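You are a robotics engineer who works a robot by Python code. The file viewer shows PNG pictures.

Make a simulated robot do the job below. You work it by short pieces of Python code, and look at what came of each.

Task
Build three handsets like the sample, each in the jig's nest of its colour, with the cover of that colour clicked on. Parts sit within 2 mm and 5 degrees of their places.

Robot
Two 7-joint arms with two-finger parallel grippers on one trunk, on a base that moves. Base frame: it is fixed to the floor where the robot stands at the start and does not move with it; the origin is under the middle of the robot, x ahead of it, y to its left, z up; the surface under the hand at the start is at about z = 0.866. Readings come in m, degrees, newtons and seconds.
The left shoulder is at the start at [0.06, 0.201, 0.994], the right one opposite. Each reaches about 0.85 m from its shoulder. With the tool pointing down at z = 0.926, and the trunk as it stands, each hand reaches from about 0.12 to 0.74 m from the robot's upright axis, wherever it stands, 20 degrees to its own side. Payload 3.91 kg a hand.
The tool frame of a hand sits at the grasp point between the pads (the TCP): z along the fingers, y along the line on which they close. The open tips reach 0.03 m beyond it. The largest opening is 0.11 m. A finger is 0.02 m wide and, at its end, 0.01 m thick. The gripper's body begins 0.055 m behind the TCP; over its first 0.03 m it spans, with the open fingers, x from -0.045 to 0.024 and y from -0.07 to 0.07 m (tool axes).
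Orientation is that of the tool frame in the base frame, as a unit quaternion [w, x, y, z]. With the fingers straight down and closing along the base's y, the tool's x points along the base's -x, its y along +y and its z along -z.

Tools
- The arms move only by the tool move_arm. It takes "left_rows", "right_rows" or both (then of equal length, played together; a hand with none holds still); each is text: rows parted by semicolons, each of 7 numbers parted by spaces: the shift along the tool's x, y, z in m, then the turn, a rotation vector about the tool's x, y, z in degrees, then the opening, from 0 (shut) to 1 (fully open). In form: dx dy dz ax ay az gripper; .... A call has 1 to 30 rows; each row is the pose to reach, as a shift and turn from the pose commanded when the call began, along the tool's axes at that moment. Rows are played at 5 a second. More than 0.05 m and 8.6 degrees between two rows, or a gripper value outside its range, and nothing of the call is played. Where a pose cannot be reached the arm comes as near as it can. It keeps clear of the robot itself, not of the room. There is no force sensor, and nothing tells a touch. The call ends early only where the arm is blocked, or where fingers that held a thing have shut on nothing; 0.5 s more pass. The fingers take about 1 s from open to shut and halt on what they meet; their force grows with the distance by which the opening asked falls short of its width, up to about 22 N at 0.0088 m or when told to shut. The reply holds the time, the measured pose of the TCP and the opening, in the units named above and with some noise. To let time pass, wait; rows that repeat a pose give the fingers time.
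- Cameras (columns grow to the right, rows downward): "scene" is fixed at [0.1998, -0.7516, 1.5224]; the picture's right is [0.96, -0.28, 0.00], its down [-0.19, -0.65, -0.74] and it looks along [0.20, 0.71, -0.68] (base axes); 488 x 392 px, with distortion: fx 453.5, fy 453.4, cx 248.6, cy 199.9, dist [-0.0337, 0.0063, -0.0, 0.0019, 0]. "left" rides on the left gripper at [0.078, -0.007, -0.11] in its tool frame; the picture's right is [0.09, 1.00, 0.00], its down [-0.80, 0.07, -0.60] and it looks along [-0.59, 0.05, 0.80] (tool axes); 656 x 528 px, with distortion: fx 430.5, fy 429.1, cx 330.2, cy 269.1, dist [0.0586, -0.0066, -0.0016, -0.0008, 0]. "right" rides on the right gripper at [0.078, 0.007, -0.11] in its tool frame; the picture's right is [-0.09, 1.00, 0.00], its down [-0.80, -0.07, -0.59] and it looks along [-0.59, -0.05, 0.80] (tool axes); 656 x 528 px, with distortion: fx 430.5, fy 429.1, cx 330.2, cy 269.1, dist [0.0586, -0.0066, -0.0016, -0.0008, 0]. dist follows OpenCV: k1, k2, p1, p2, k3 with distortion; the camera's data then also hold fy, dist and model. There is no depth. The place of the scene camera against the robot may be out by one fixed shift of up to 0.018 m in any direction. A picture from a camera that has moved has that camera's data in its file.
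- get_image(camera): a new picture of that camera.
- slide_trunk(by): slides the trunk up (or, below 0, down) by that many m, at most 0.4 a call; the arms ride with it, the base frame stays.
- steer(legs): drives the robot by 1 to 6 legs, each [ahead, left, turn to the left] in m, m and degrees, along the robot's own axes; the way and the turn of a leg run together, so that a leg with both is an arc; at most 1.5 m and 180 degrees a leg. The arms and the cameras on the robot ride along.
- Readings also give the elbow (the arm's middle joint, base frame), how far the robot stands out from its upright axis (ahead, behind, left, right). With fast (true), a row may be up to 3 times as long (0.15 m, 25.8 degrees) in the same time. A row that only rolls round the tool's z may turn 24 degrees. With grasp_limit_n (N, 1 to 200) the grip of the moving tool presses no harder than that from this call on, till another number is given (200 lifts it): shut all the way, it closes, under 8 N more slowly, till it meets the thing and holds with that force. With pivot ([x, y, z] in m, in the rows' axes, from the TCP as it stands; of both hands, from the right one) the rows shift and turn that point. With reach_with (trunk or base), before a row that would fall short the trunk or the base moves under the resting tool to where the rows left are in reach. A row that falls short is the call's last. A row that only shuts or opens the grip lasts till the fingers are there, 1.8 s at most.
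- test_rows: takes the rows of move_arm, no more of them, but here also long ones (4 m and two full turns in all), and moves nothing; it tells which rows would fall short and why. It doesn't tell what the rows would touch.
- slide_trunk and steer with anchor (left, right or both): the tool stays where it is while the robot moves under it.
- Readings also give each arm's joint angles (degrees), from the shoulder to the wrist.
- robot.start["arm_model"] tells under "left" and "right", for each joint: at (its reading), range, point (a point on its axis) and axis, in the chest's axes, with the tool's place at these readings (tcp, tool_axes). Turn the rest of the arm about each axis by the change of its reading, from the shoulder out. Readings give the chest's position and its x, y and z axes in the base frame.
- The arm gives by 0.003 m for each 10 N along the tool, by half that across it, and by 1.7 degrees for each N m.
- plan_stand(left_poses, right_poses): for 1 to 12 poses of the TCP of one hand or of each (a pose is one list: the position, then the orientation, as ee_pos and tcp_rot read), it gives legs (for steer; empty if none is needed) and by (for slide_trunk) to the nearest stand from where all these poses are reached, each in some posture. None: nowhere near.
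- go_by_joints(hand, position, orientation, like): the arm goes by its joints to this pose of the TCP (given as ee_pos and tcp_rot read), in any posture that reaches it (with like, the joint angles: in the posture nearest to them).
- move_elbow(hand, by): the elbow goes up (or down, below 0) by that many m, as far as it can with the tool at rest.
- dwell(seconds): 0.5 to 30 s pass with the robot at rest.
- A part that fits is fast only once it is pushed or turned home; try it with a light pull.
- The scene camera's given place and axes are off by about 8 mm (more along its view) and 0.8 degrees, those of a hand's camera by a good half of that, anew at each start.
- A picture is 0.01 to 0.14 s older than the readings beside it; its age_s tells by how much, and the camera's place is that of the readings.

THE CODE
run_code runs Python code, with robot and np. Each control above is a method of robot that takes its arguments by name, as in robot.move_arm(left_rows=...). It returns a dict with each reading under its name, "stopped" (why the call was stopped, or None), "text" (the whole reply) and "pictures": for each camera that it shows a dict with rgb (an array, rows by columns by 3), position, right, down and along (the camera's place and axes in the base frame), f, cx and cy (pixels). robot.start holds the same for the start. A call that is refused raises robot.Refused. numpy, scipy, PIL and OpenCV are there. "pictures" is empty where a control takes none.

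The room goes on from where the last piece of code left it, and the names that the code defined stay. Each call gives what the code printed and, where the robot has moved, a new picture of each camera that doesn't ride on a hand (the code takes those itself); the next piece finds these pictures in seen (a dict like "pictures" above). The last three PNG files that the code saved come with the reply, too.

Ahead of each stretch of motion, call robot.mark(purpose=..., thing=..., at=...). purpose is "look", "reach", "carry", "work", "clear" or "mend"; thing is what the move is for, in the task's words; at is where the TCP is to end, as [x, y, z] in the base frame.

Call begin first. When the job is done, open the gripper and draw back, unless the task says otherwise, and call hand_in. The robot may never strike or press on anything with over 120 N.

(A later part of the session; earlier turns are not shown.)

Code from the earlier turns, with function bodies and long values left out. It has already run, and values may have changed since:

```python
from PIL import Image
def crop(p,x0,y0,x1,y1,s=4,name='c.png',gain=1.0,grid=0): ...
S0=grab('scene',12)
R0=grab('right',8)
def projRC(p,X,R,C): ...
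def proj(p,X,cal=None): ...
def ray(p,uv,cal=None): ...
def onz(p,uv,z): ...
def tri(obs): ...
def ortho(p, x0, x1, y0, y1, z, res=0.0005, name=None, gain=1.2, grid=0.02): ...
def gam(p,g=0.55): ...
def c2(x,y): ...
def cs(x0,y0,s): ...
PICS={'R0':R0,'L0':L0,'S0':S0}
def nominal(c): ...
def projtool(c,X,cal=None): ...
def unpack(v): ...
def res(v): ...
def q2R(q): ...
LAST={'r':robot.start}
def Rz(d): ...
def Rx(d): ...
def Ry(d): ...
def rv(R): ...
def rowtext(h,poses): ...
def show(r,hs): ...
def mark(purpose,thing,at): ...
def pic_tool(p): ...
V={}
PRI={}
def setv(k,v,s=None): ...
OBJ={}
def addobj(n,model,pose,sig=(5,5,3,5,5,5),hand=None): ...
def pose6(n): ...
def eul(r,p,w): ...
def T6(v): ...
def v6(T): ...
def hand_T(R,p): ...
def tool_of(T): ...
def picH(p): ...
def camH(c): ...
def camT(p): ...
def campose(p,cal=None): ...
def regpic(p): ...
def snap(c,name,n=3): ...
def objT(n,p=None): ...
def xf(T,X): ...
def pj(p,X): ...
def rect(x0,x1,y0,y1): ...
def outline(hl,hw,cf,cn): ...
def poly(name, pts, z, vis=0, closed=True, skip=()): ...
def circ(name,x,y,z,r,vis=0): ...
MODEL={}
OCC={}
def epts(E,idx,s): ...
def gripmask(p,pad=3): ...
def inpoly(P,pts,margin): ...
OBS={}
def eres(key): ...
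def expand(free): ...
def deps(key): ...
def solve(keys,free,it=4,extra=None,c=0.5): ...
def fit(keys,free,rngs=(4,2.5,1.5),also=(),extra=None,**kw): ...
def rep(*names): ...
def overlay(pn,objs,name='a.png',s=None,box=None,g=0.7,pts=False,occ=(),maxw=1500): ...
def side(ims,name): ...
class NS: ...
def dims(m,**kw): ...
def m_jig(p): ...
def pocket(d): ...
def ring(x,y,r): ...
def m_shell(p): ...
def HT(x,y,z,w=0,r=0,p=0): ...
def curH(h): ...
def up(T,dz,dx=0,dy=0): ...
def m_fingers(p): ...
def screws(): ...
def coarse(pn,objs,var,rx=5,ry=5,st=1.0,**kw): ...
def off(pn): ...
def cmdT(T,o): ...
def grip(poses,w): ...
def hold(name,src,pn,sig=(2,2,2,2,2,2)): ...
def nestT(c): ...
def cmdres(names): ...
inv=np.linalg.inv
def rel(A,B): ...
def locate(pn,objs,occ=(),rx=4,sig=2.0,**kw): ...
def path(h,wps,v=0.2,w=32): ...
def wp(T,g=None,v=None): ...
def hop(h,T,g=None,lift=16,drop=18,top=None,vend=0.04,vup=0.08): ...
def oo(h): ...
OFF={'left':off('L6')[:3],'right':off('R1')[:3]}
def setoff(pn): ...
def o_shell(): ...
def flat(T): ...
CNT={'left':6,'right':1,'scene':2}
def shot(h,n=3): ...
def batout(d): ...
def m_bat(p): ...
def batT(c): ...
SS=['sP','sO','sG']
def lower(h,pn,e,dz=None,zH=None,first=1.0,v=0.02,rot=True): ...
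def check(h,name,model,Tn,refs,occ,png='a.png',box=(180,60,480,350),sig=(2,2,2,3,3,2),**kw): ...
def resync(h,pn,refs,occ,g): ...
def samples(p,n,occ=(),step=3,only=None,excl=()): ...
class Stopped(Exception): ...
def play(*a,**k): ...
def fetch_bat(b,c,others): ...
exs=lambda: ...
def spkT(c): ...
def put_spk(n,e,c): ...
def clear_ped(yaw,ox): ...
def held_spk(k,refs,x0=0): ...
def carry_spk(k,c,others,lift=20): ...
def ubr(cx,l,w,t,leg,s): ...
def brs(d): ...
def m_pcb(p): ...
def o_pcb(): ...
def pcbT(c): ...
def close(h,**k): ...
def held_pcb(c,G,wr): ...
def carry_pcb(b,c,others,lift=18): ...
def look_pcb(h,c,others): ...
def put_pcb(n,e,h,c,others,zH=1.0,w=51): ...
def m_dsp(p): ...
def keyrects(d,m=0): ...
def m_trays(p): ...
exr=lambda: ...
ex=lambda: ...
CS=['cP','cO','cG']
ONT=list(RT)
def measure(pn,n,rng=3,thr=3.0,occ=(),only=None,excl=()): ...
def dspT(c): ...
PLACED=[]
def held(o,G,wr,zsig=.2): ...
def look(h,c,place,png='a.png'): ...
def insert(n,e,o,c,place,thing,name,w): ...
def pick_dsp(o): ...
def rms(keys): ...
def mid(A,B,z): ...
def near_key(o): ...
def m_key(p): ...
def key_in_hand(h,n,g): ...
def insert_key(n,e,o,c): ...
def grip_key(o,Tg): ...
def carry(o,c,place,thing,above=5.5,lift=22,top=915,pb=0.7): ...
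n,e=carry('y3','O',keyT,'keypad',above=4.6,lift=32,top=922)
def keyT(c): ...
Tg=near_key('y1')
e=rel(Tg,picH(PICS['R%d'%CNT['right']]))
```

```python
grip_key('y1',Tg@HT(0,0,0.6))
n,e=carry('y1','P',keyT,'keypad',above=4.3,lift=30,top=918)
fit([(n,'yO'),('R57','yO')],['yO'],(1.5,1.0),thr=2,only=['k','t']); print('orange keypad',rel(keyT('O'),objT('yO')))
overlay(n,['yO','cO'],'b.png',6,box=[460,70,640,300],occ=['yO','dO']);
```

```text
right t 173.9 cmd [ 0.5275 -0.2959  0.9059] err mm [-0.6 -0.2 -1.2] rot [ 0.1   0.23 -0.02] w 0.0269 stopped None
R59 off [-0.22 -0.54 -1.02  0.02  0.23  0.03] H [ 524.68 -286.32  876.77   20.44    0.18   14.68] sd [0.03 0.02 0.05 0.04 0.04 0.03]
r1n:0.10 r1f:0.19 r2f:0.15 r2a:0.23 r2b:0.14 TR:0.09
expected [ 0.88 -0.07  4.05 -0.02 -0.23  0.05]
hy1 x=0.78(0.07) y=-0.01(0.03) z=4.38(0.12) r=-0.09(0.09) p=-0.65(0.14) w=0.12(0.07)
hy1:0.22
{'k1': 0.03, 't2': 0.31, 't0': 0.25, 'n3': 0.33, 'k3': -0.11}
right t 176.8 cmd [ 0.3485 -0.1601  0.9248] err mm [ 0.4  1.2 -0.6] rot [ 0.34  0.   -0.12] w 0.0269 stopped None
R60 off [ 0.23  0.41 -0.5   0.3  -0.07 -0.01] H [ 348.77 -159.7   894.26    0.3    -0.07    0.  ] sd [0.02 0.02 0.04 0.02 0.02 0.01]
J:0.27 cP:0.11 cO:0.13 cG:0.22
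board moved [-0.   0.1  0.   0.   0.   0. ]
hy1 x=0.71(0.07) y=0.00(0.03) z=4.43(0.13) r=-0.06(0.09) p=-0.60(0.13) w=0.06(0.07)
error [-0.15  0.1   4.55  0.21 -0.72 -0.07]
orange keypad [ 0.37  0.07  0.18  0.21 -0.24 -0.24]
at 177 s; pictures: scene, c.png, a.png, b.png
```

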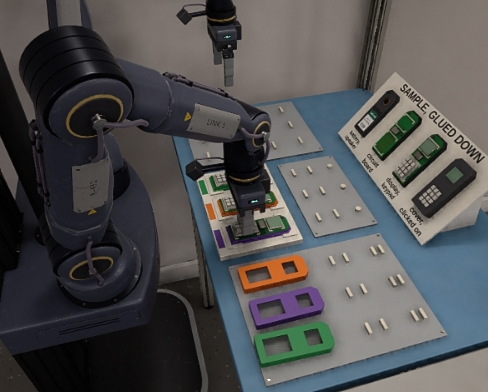

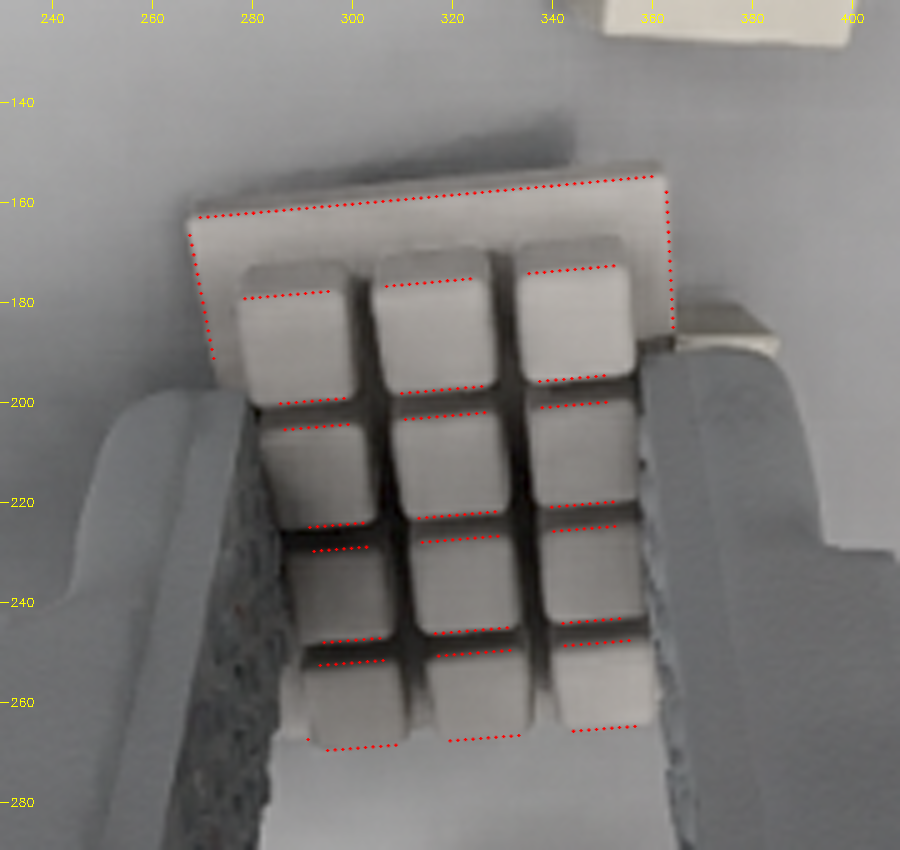

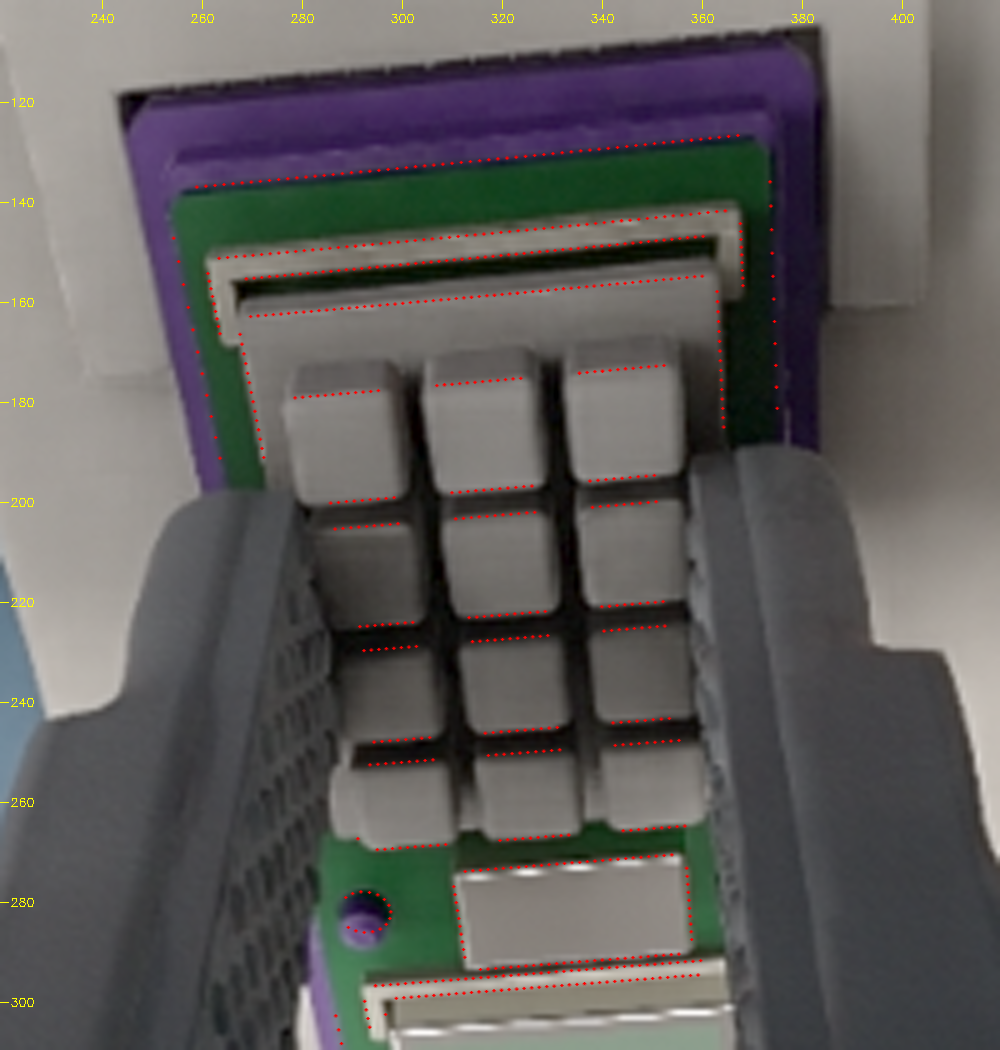

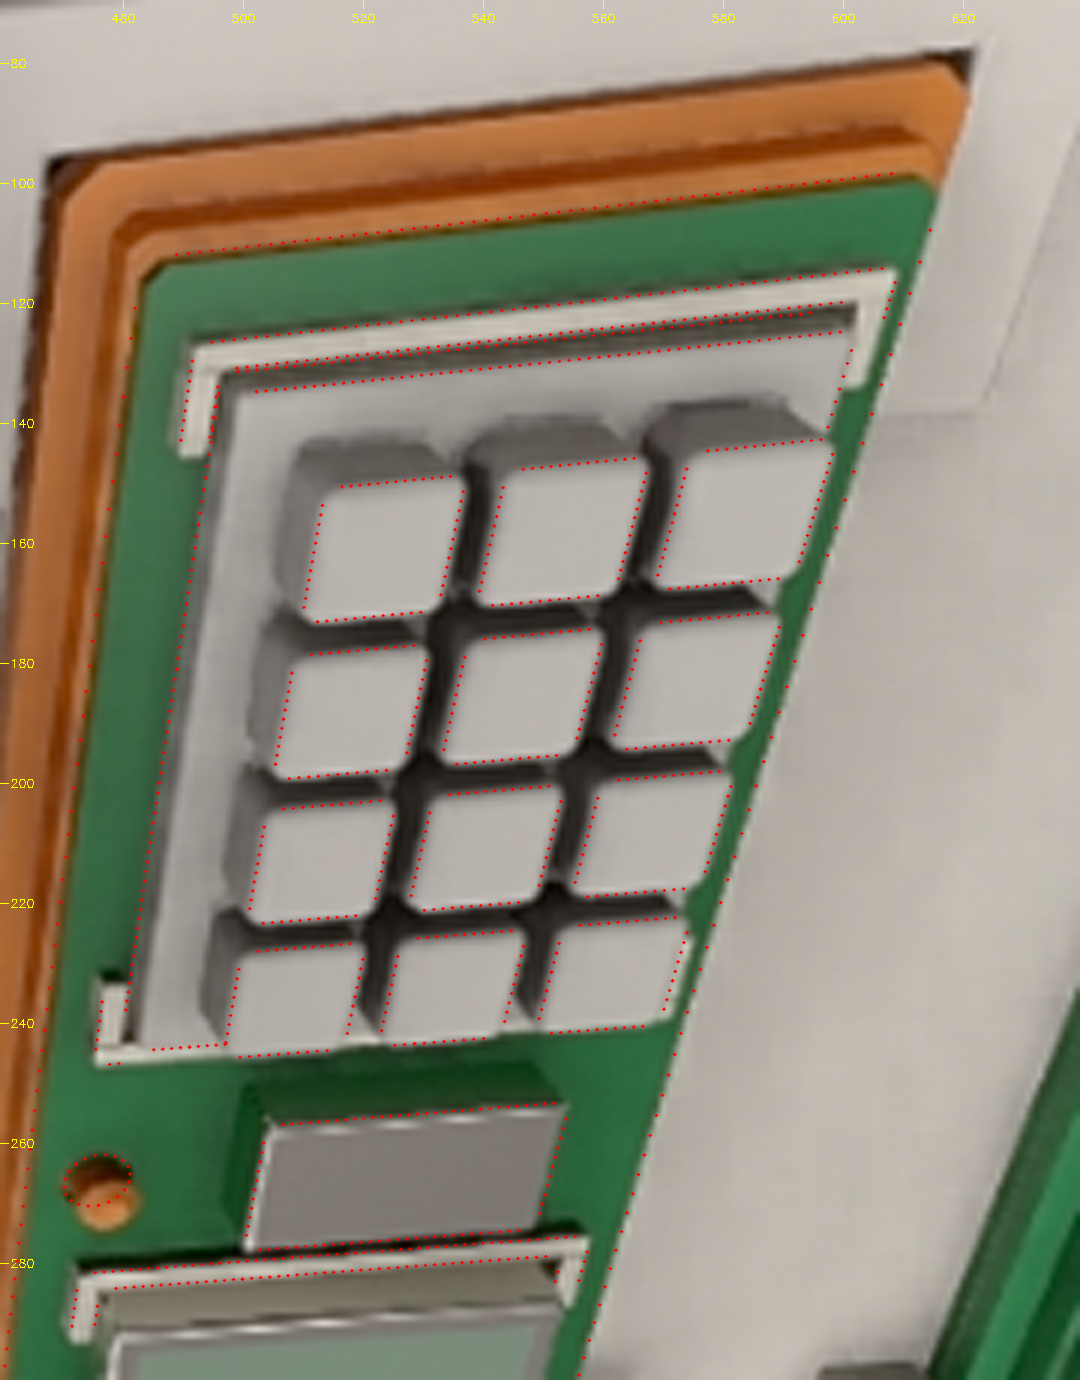

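```python
insert_key(n,e,'y1','P')
side([ortho(p,0.29,0.46,-0.45,-0.22,0.886,0.0003,None,1.3,0.01) for p in (R0,S0)],'a.png')
```

```text
right t 177.9 cmd [ 0.3486 -0.1602  0.9206] err mm [ 1.3  0.5 -1.4] rot [ 0.34  0.   -0.12] w 0.0269 stopped None
R61 off [ 0.26  0.35 -0.94  0.29 -0.08  0.01] H [ 348.89 -159.82  889.68    0.29   -0.08    0.02] sd [0.02 0.01 0.04 0.02 0.02 0.01]
J:0.28 cP:0.18 cO:0.18 cG:0.20
board moved [-0.01  0.06  0.    0.    0.   -0.02]
hy1 x=0.71(0.07) y=-0.00(0.03) z=4.43(0.13) r=-0.05(0.09) p=-0.55(0.13) w=0.05(0.07)
error [-0.01 -0.08 -0.03  0.21 -0.67 -0.05]
right t 178.7 cmd [ 0.3486 -0.1602  0.9206] err mm [ 1.1  0.2 -0.9] rot [-0.23  0.11  0.11] w 0.0357 stopped None
R62 off [ 0.22 -0.01 -0.68 -0.19  0.03 -0.01] H [ 348.85 -160.18  889.93   -0.19    0.03    0.  ] sd [0.02 0.01 0.04 0.02 0.02 0.01]
J:0.32 cP:0.15 cO:0.18 cG:0.24
SEAT yP [-0.07 -0.5  -0.3  -0.03 -1.12 -0.16]
yP:0.29
SEAT keys only [ 0.   -0.55 -0.42 -0.19 -1.21 -0.24]
at 179 s; pictures: scene, c.png, a.png
```

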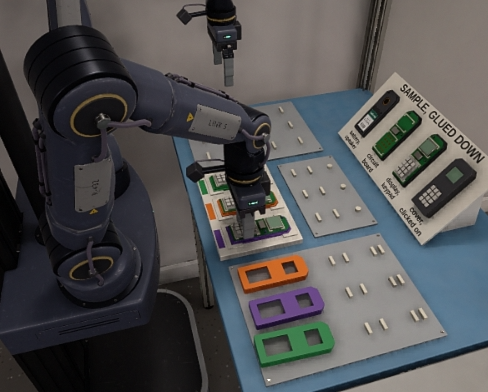

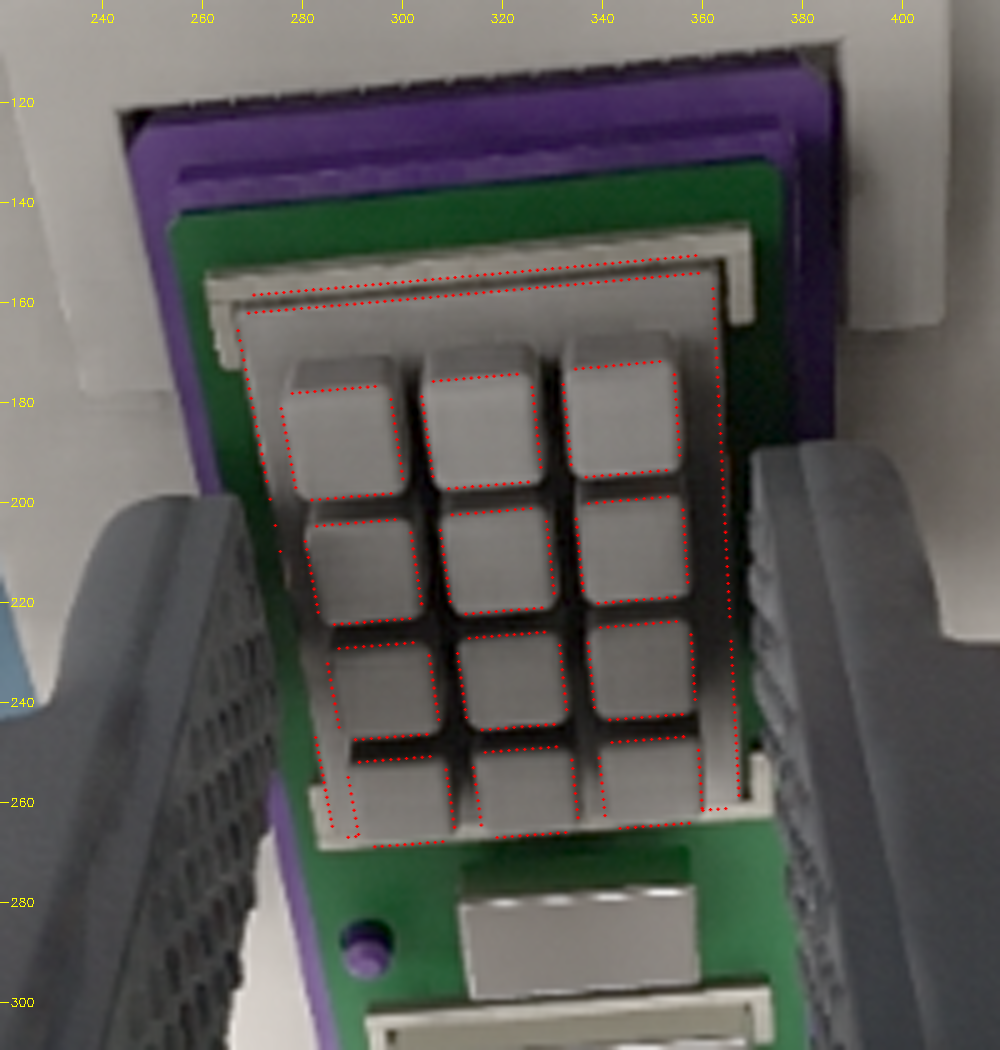

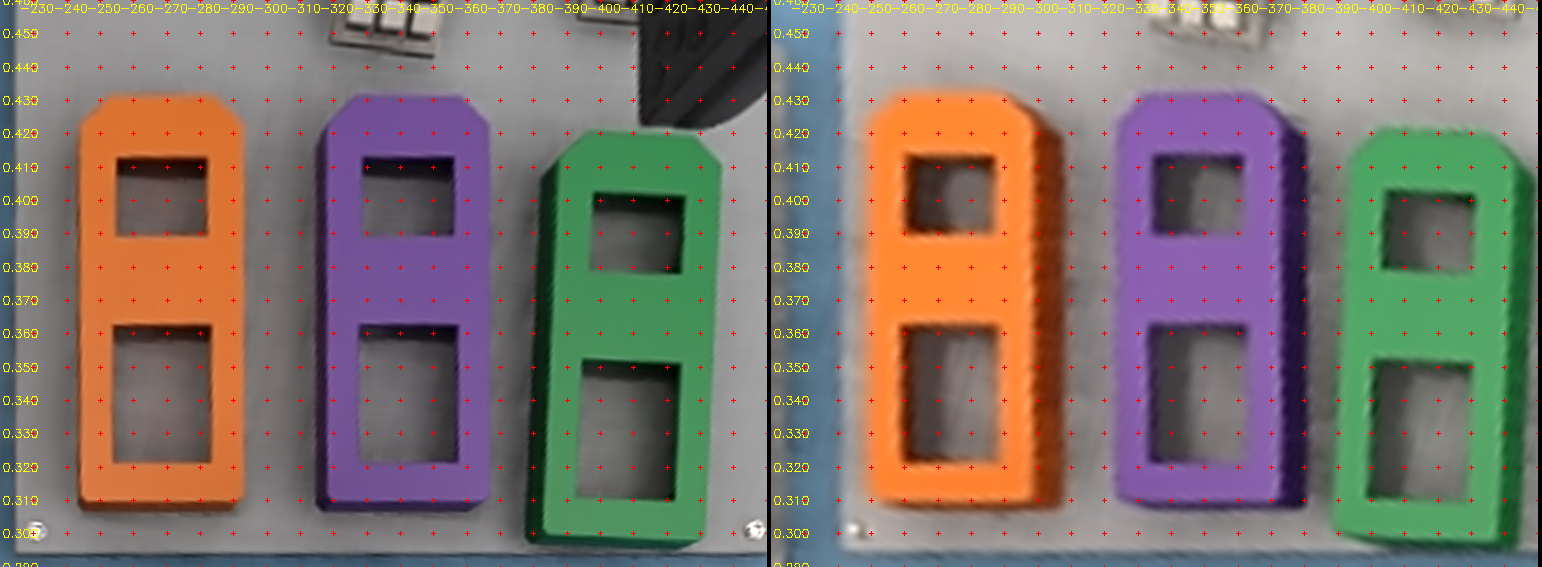

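```python
dims('cov',hl=(62,1),hw=(25,1),cf=(9,1),cn=(2,1),t=(13.5,2),kx=(-29,1),kl=(21,1),kw=(15,1),sx=(31,1),sl=(12,1),sw=(14,1))
def covwin(d): return [rect(d.kx-d.kl,d.kx+d.kl,-d.kw,d.kw)[::-1],rect(d.sx-d.sl,d.sx+d.sl,-d.sw,d.sw)[::-1]]
def m_cov(p):
    d=NS('cov'); o=outline(d.hl,d.hw,d.cf,d.cn); w=covwin(d); return poly('t',o,0)+poly('b',o,-d.t,1)+poly('k',w[0],0)+poly('s',w[1],0)
MODEL['cov']=m_cov; OCC['cov']=lambda:(lambda d:[(outline(d.hl,d.hw,d.cf,d.cn),0,covwin(d)),(outline(d.hl,d.hw,d.cf,d.cn),-7,[]),(outline(d.hl,d.hw,d.cf,d.cn),-d.t,[])])(NS('cov'))
sg=(3,3,3,.05,.05,3); VS=['vO','vP','vG']
addobj('vO','cov',(372.7,-269,879,0,0,0),sg); addobj('vP','cov',(372.7,-344.2,879,0,0,0),sg); addobj('vG','cov',(362,-413,879,0,0,-2.7),sg)
fit([('R0',o) for o in VS],[o+':xyw' for o in VS],(3,2))
KV=[(p,o) for p in ('R0','R1','R46','R52') for o in VS]+[('R6','vO'),('L4','vO'),('L15','vO'),('R42','vO'),('R60','vO'),('R25','vO')]
KV.pop(); KV.remove(('R6','vO')); KV.remove(('L15','vO'))
fit(KV,VS+['cov'],(3,2,1.2,1.0),occ=VS); rep(*VS,'cov'); rms(KV)
overlay('R60',['vO'],'a.png',3); overlay('R46',VS,'b.png',2)
# shells as they now sit
for c,ps in (('P',['R62']),('O',['R57','R62']),('G',['R51','R54','R57'])):
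    b=pose6('s'+c); setv('s'+c+'.x',b[0],.6); setv('s'+c+'.y',b[1],.6); setv('s'+c+'.w',b[5],.4)
    fit([(p,'s'+c) for p in ps],['s'+c+':xyw'],(1.5,1.0),occ=CS+PLACED,thr=2); print(c,'shell vs nest',rel(nestT(c),objT('s'+c)),'moved',(pose6('s'+c)-b).round(2),'board vs shell',rel(objT('s'+c),objT('c'+c)))
side([overlay(p,['s'+c,'pins'+c],None,3,box=[215,95,415,345],occ=PLACED,g=0.6) for c,p in (('P','R62'),('O','R57'),('G','R51'))],'c.png')
```

```text
vO x=372.76(0.02) y=-269.20(0.02) z=880.11(0.03) r=-0.00(0.04) p=0.06(0.03) w=0.01(0.03)
vP x=373.09(0.03) y=-344.21(0.04) z=879.55(0.06) r=0.03(0.04) p=-0.01(0.05) w=0.02(0.05)
vG x=361.90(0.03) y=-412.58(0.04) z=879.63(0.07) r=-0.01(0.04) p=-0.00(0.05) w=-2.57(0.05)
cov hl=61.90(0.02) hw=24.84(0.01) cf=8.79(0.03) cn=1.91(0.11) t=14.56(0.06) kx=-29.02(0.03) kl=21.14(0.02) kw=15.19(0.03) sx=31.03(0.02) sl=12.12(0.02) sw=14.16(0.02)
vO:0.12 vP:0.11 vG:0.09 vO:0.12 vP:0.36 vG:0.20 vO:0.11 vP:0.16 vG:0.27 vP:0.14 vG:0.20 vO:0.19 vO:0.16 vO:0.10
P shell vs nest [ 0.34 -0.29  0.1   0.01 -0.04  0.03] moved [ 0.02  0.03  0.    0.    0.   -0.04] board vs shell [ 0.49 -0.37  1.72  0.03  0.05  0.24]
O shell vs nest [-0.03  0.38  0.12  0.03 -0.04  0.06] moved [-0.21  0.53  0.    0.    0.   -0.02] board vs shell [ 0.15  0.07  1.65  0.01  0.04 -0.05]
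G shell vs nest [-0.32  0.11  0.13  0.02 -0.03  0.36] moved [0.03 0.16 0.   0.   0.   0.08] board vs shell [ 0.07  0.03  1.65  0.    0.03 -0.01]
at 179 s; pictures: a.png, b.png, c.png
```

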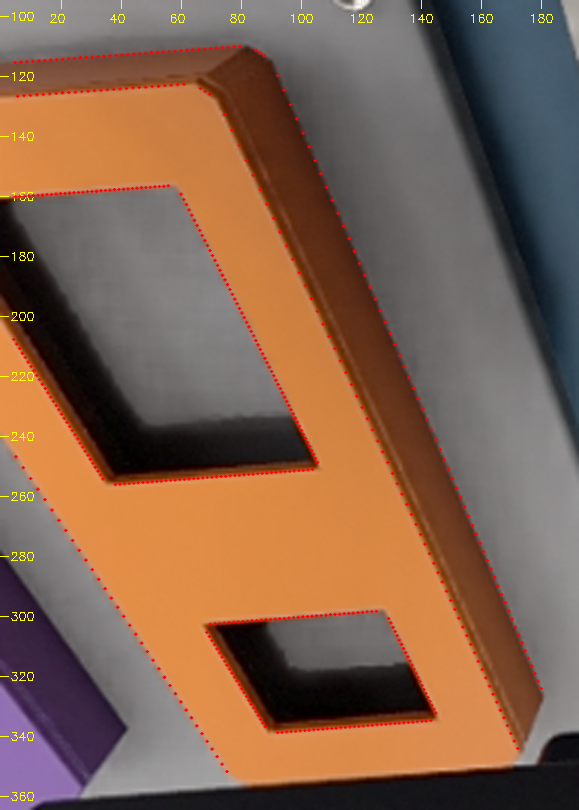

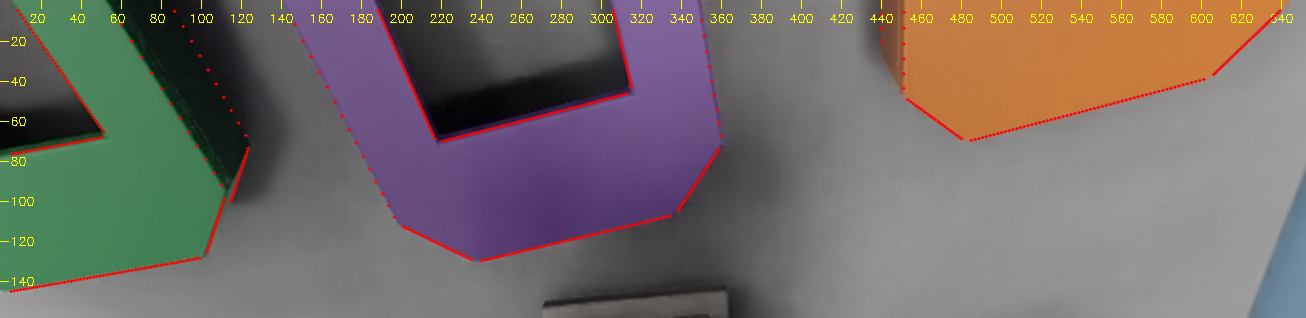

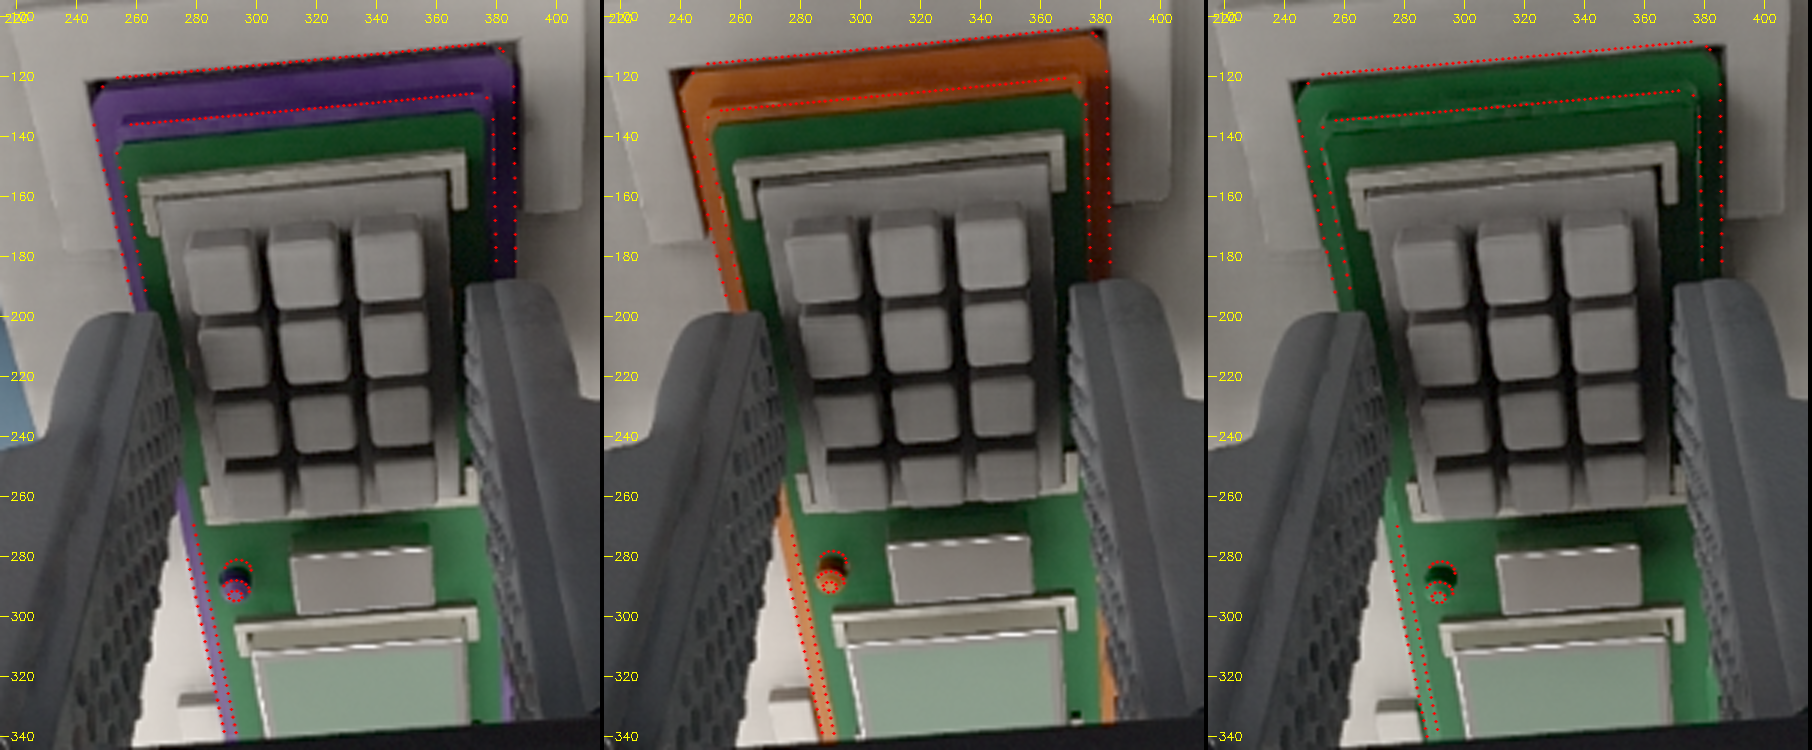

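```python
GV=HT(0,0,-9.0)
def covT(c): return objT('s'+c)@HT(0,0,V['shell.fz']+V['cov.t'])
COV=[]
def look_cov(c,png='a.png',rx=2):
    h='hv'+c; n=shot('right'); oc=[h]+SS+CS+PLACED+COV
    refs=['J']+[x for x in CS if 'w'+x[1] not in COV and x[1]!=c]+COV
    locate(n,refs,occ=oc,rx=rx,sig=4); setoff(n)
    fit([(n,h)],[h],(3,2,1.2),thr=2); rep(h); e=rel(covT(c),objT(h,PICS[n])); print('cover error',e)
    if png: overlay(n,[h,'s'+c]+refs,png,2,box=[0,0,656,360],occ=oc,g=0.7)
    return n,e
def fetch_cov(c):
    o='v'+c; h='h'+o; Tg=flat(objT(o))@GV; T=cmdT(Tg,[0.2,-0.4,-0.9])
    thing={'O':'orange','P':'purple','G':'green'}[c]+' cover'
    mark('reach',thing,tool_of(T)[0])
    play(right=grip(hop('right',T,58,lift=16,drop=26),0),grasp_limit_n=200)
    n=shot('right'); addobj(h,'cov',v6(inv(GV)),(2,.3,3,.5,1.5,.5),hand=True); OBJ[h]['excl']=['b']
    coarse(n,[h],h,rx=2.5,ry=0); fit([(n,h)],[h],(3,2,1.2),thr=2); rep(h); rms([(n,h)])
    overlay(n,[h],'b.png',2,box=[0,0,656,360])
    assert 47<LAST['r']['right_grip_width']*1000<50.5 and 7<V[h+'.z']<11 and abs(V[h+'.p'])<1
    T=cmdT(flat(covT(c))@inv(flat(T6(pose6(h)))),[0.3,0.3,-0.7])
    mark('carry',thing,tool_of(T)[0])
    play(right=hop('right',up(T,9),lift=34,drop=20,top=922,vend=0.03))
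    return look_cov(c)
n,e=fetch_cov('O')
fit([(n,'yP'),('R62','yP')],['yP'],(1.5,1.0),thr=2,only=['k','t']); print('purple keypad',rel(keyT('P'),objT('yP')))
for c in 'PG': fit([(n,'d'+c)]+[k for k in OBS if k[1]=='d'+c][:1],['d'+c],(1.5,1.0)); print('display',c,rel(dspT(c),objT('d'+c)))
```

```text
right t 182.4 cmd [ 0.3726 -0.2688  0.902 ] err mm [-0.1 -0.4 -0.6] rot [ 0.23  0.   -0.01] w 0.0494 stopped None
hvO x=-0.11(0.04) y=-0.13(0.02) z=8.39(0.09) r=-0.04(0.18) p=-0.23(0.09) w=0.14(0.03)
hvO:0.19
right t 185.5 cmd [ 0.3775 -0.0789  0.9244] err mm [-0.8 -0.3  0.1] rot [ 0.11 -0.11  0.09] w 0.0494 stopped None
R64 off [-0.02 -0.26 -0.5   0.1  -0.04  0.16] H [377.5  -79.12 893.89   0.1   -0.04   0.07] sd [0.01 0.02 0.02 0.02 0.02 0.01]
J:0.34 cP:0.18 cG:0.14
hvO x=-0.00(0.04) y=-0.18(0.02) z=8.36(0.09) r=-0.10(0.20) p=-0.29(0.09) w=0.09(0.03)
cover error [-0.22 -0.61  9.17 -0.01 -0.33  0.11]
purple keypad [-0.16 -0.47 -0.19 -0.08 -0.6  -0.08]
display P [ 0.13 -0.09 -0.01  0.29  0.08 -0.15]
display G [-0.47 -0.45  0.31  0.19  0.25  0.25]
at 186 s; pictures: scene, b.png, a.png
```

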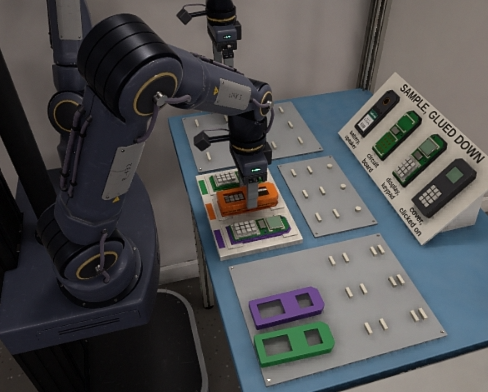

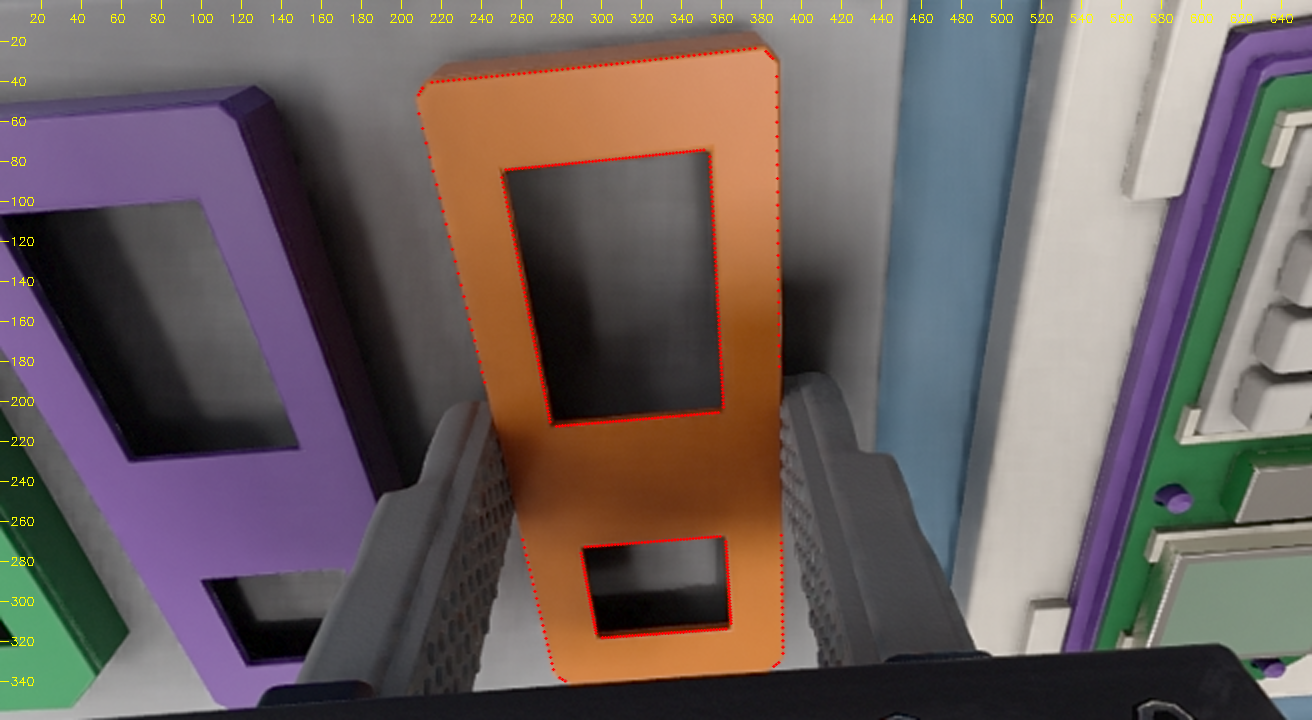

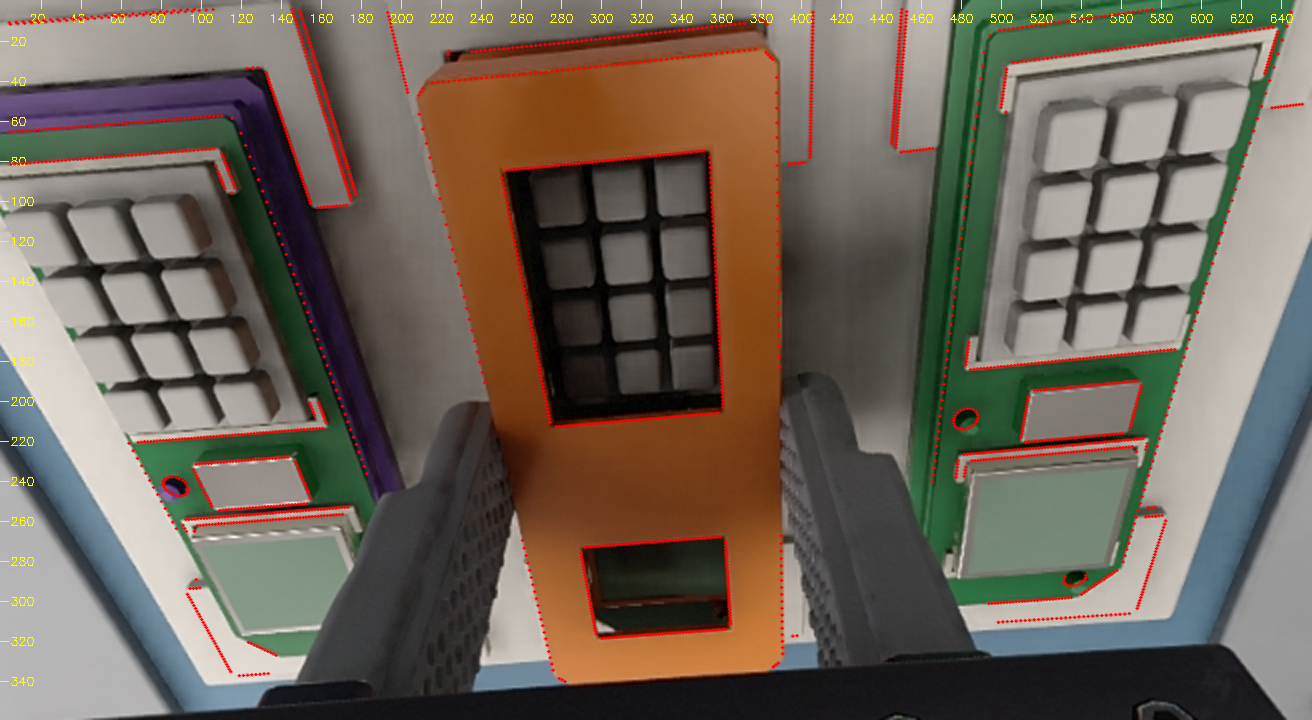

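```python
def set_cov(n,e,c):
    h='hv'+c; e=e.copy(); e[1]-=V[h+'.y']
    if max(abs(e[:2]))>0.35 or abs(e[5])>0.25:
        ps,T=lower('right',n,e*0.9,dz=e[2]-6.0); play(right=path('right',[wp(T,None,0.012)]))
        n,e=look_cov(c,None); e[1]-=V[h+'.y']
    assert max(abs(e[:2]))<0.7 and abs(e[5])<0.4
    ps,T=lower('right',n,e*0.6,dz=e[2]+0.3,first=0.5,v=0.01,rot=False)
    play(right=ps); return look_cov(c)
n,e=set_cov(n,e,'O')
s=shot('scene',8); overlay(s,['sO'],'b.png',9,box=[195,160,310,250],occ=[])
crop(PICS[s],195,160,310,250,9,'c.png',1.2);
```

```text
right t 186.6 cmd [ 0.3777 -0.0785  0.9212] err mm [ 0.6  0.3 -1.3] rot [ 0.11 -0.11  0.09] w 0.0494 stopped None
R65 off [ 0.14 -0.15 -0.81  0.14 -0.05  0.15] H [377.87 -78.61 890.4    0.14  -0.05   0.06] sd [0.01 0.01 0.02 0.02 0.02 0.01]
J:0.39 cP:0.19 cG:0.16
hvO x=-0.00(0.04) y=-0.13(0.02) z=8.37(0.08) r=-0.19(0.19) p=-0.27(0.09) w=0.14(0.03)
cover error [ 0.14 -0.07  5.7  -0.06 -0.32  0.15]
right t 187.8 cmd [ 0.3776 -0.0785  0.9152] err mm [0.2 0.2 0.7] rot [ 0.23 -0.    0.09] w 0.0494 stopped None
R66 off [ 0.12 -0.15  0.03  0.15 -0.03  0.19] H [377.76 -78.65 885.24   0.15  -0.03   0.1 ] sd [0.01 0.01 0.02 0.02 0.02 0.01]
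J:0.39 cP:0.21 cG:0.15
hvO x=-0.03(0.04) y=-0.11(0.02) z=8.49(0.08) r=-0.02(0.20) p=-0.18(0.09) w=0.15(0.03)
cover error [ 0.   -0.09  0.66  0.12 -0.21  0.2 ]
at 188 s; pictures: scene, a.png, b.png, c.png
```

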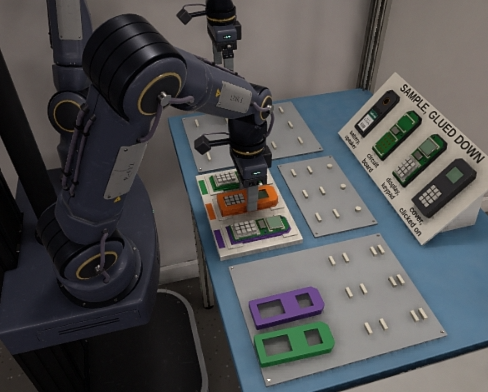

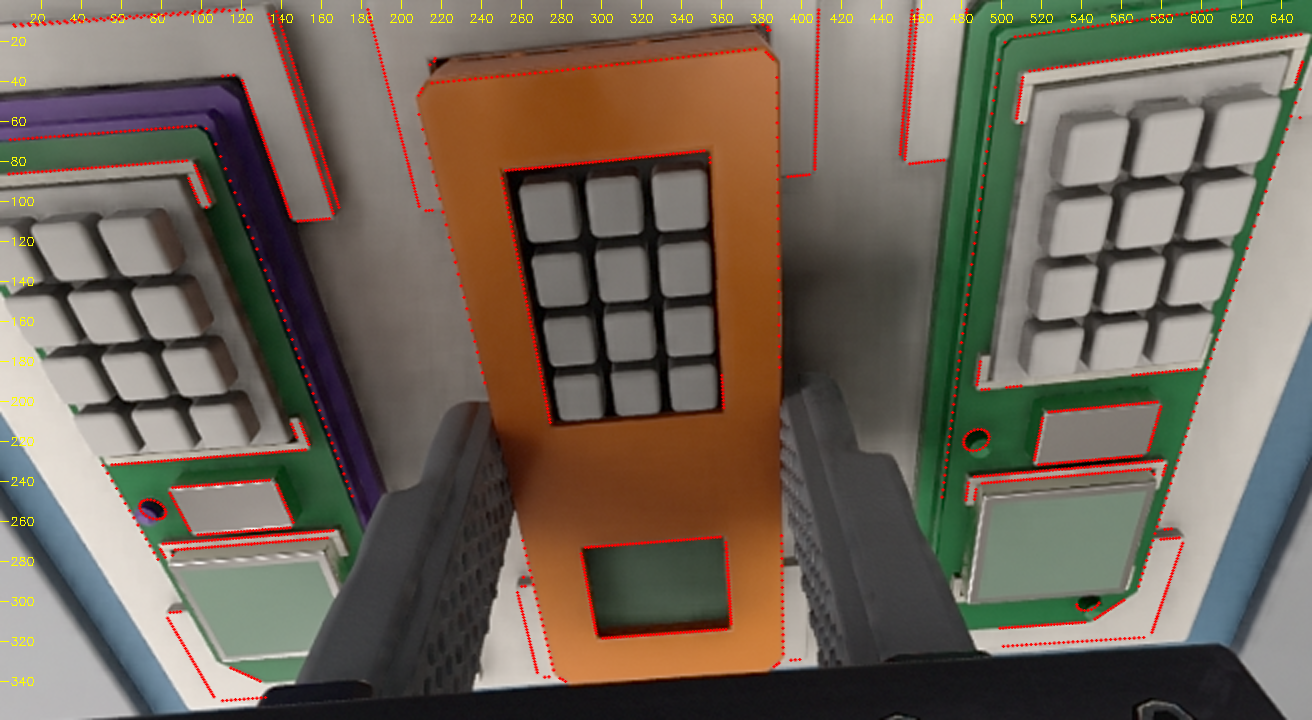

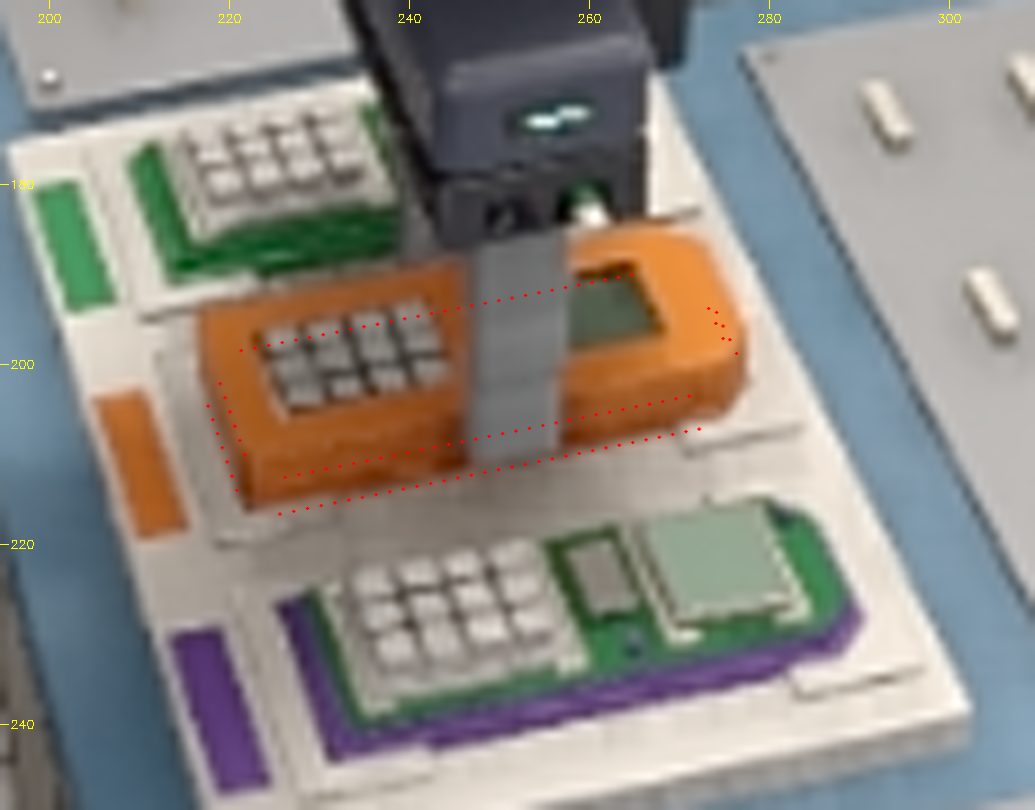

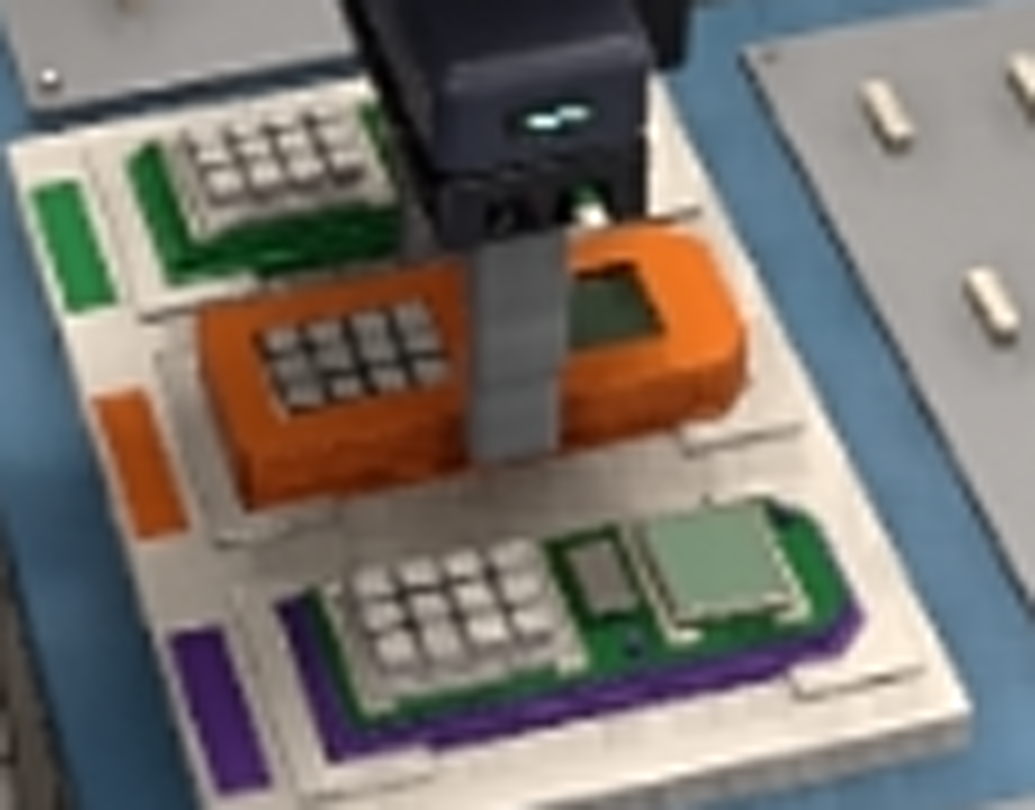

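```python
def fine(c,n):
    p=PICS[n]; print('cover top z %.2f  hand z %.2f  give %.1f mm'%(objT('hv'+c,p)[2,3],picH(p)[2,3],off(n)[2]+0.7))
def locate(pn,objs,occ=(),rx=4,sig=2.0,**kw):
    p=PICS[pn]; h=p['cam']; picH(p); tcp=p['H0'][:3,3]+30*p['H0'][:3,2]
    guess=p['cmd']['p']*1000+oo(h)-tcp; g2=(p['ee']*1000-tcp)/2
    if np.linalg.norm(guess-g2)>2.2: guess=g2
    for a,g in zip('xyz',guess): V[pn+'.'+a]=g; PRI[pn+'.'+a]=(g,sig)
    if rx: coarse(pn,objs,pn,rx=rx,ry=rx,occ=occ,**kw)
    fit([(pn,n) for n in objs],[pn],(4,2.5,1.5,1.2),occ=occ,**kw)
    for a in 'xyz': PRI[pn+'.'+a]=(0,.8)
    print(pn,'off',off(pn).round(2),'H',v6(picH(p)).round(2)); rms([(pn,n) for n in objs])
fine('O',n); T0=curH('right'); T=up(T0,-7)
mark('work','orange cover',tool_of(up(T0,-1))[0])
play(right=path('right',[wp(T,None,0.012)]))
n,e=look_cov('O'); fine('O',n)
side([crop(gam(PICS[k],.7),200,0,410,230,4,None,1.1) for k in ('R66',n)],'b.png')
```

```text
cover top z 893.73  hand z 885.24  give 0.7 mm
right t 188.8 cmd [ 0.3776 -0.0785  0.9082] err mm [-0.1 -0.4  5.5] rot [ 0.23 -0.11  0.09] w 0.0494 stopped None
R67 off [ 0.1   0.01  5.83  0.15 -0.03  0.15] H [377.74 -78.5  884.04   0.15  -0.03   0.06]
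J:0.38 cP:0.20 cG:0.15
hvO x=-0.07(0.04) y=-0.09(0.02) z=8.64(0.09) r=-0.17(0.19) p=-0.03(0.09) w=0.13(0.03)
cover error [-0.05  0.09 -0.4  -0.03 -0.06  0.14]
cover top z 892.68  hand z 884.04  give 6.5 mm
at 189 s; pictures: scene, a.png, b.png
```

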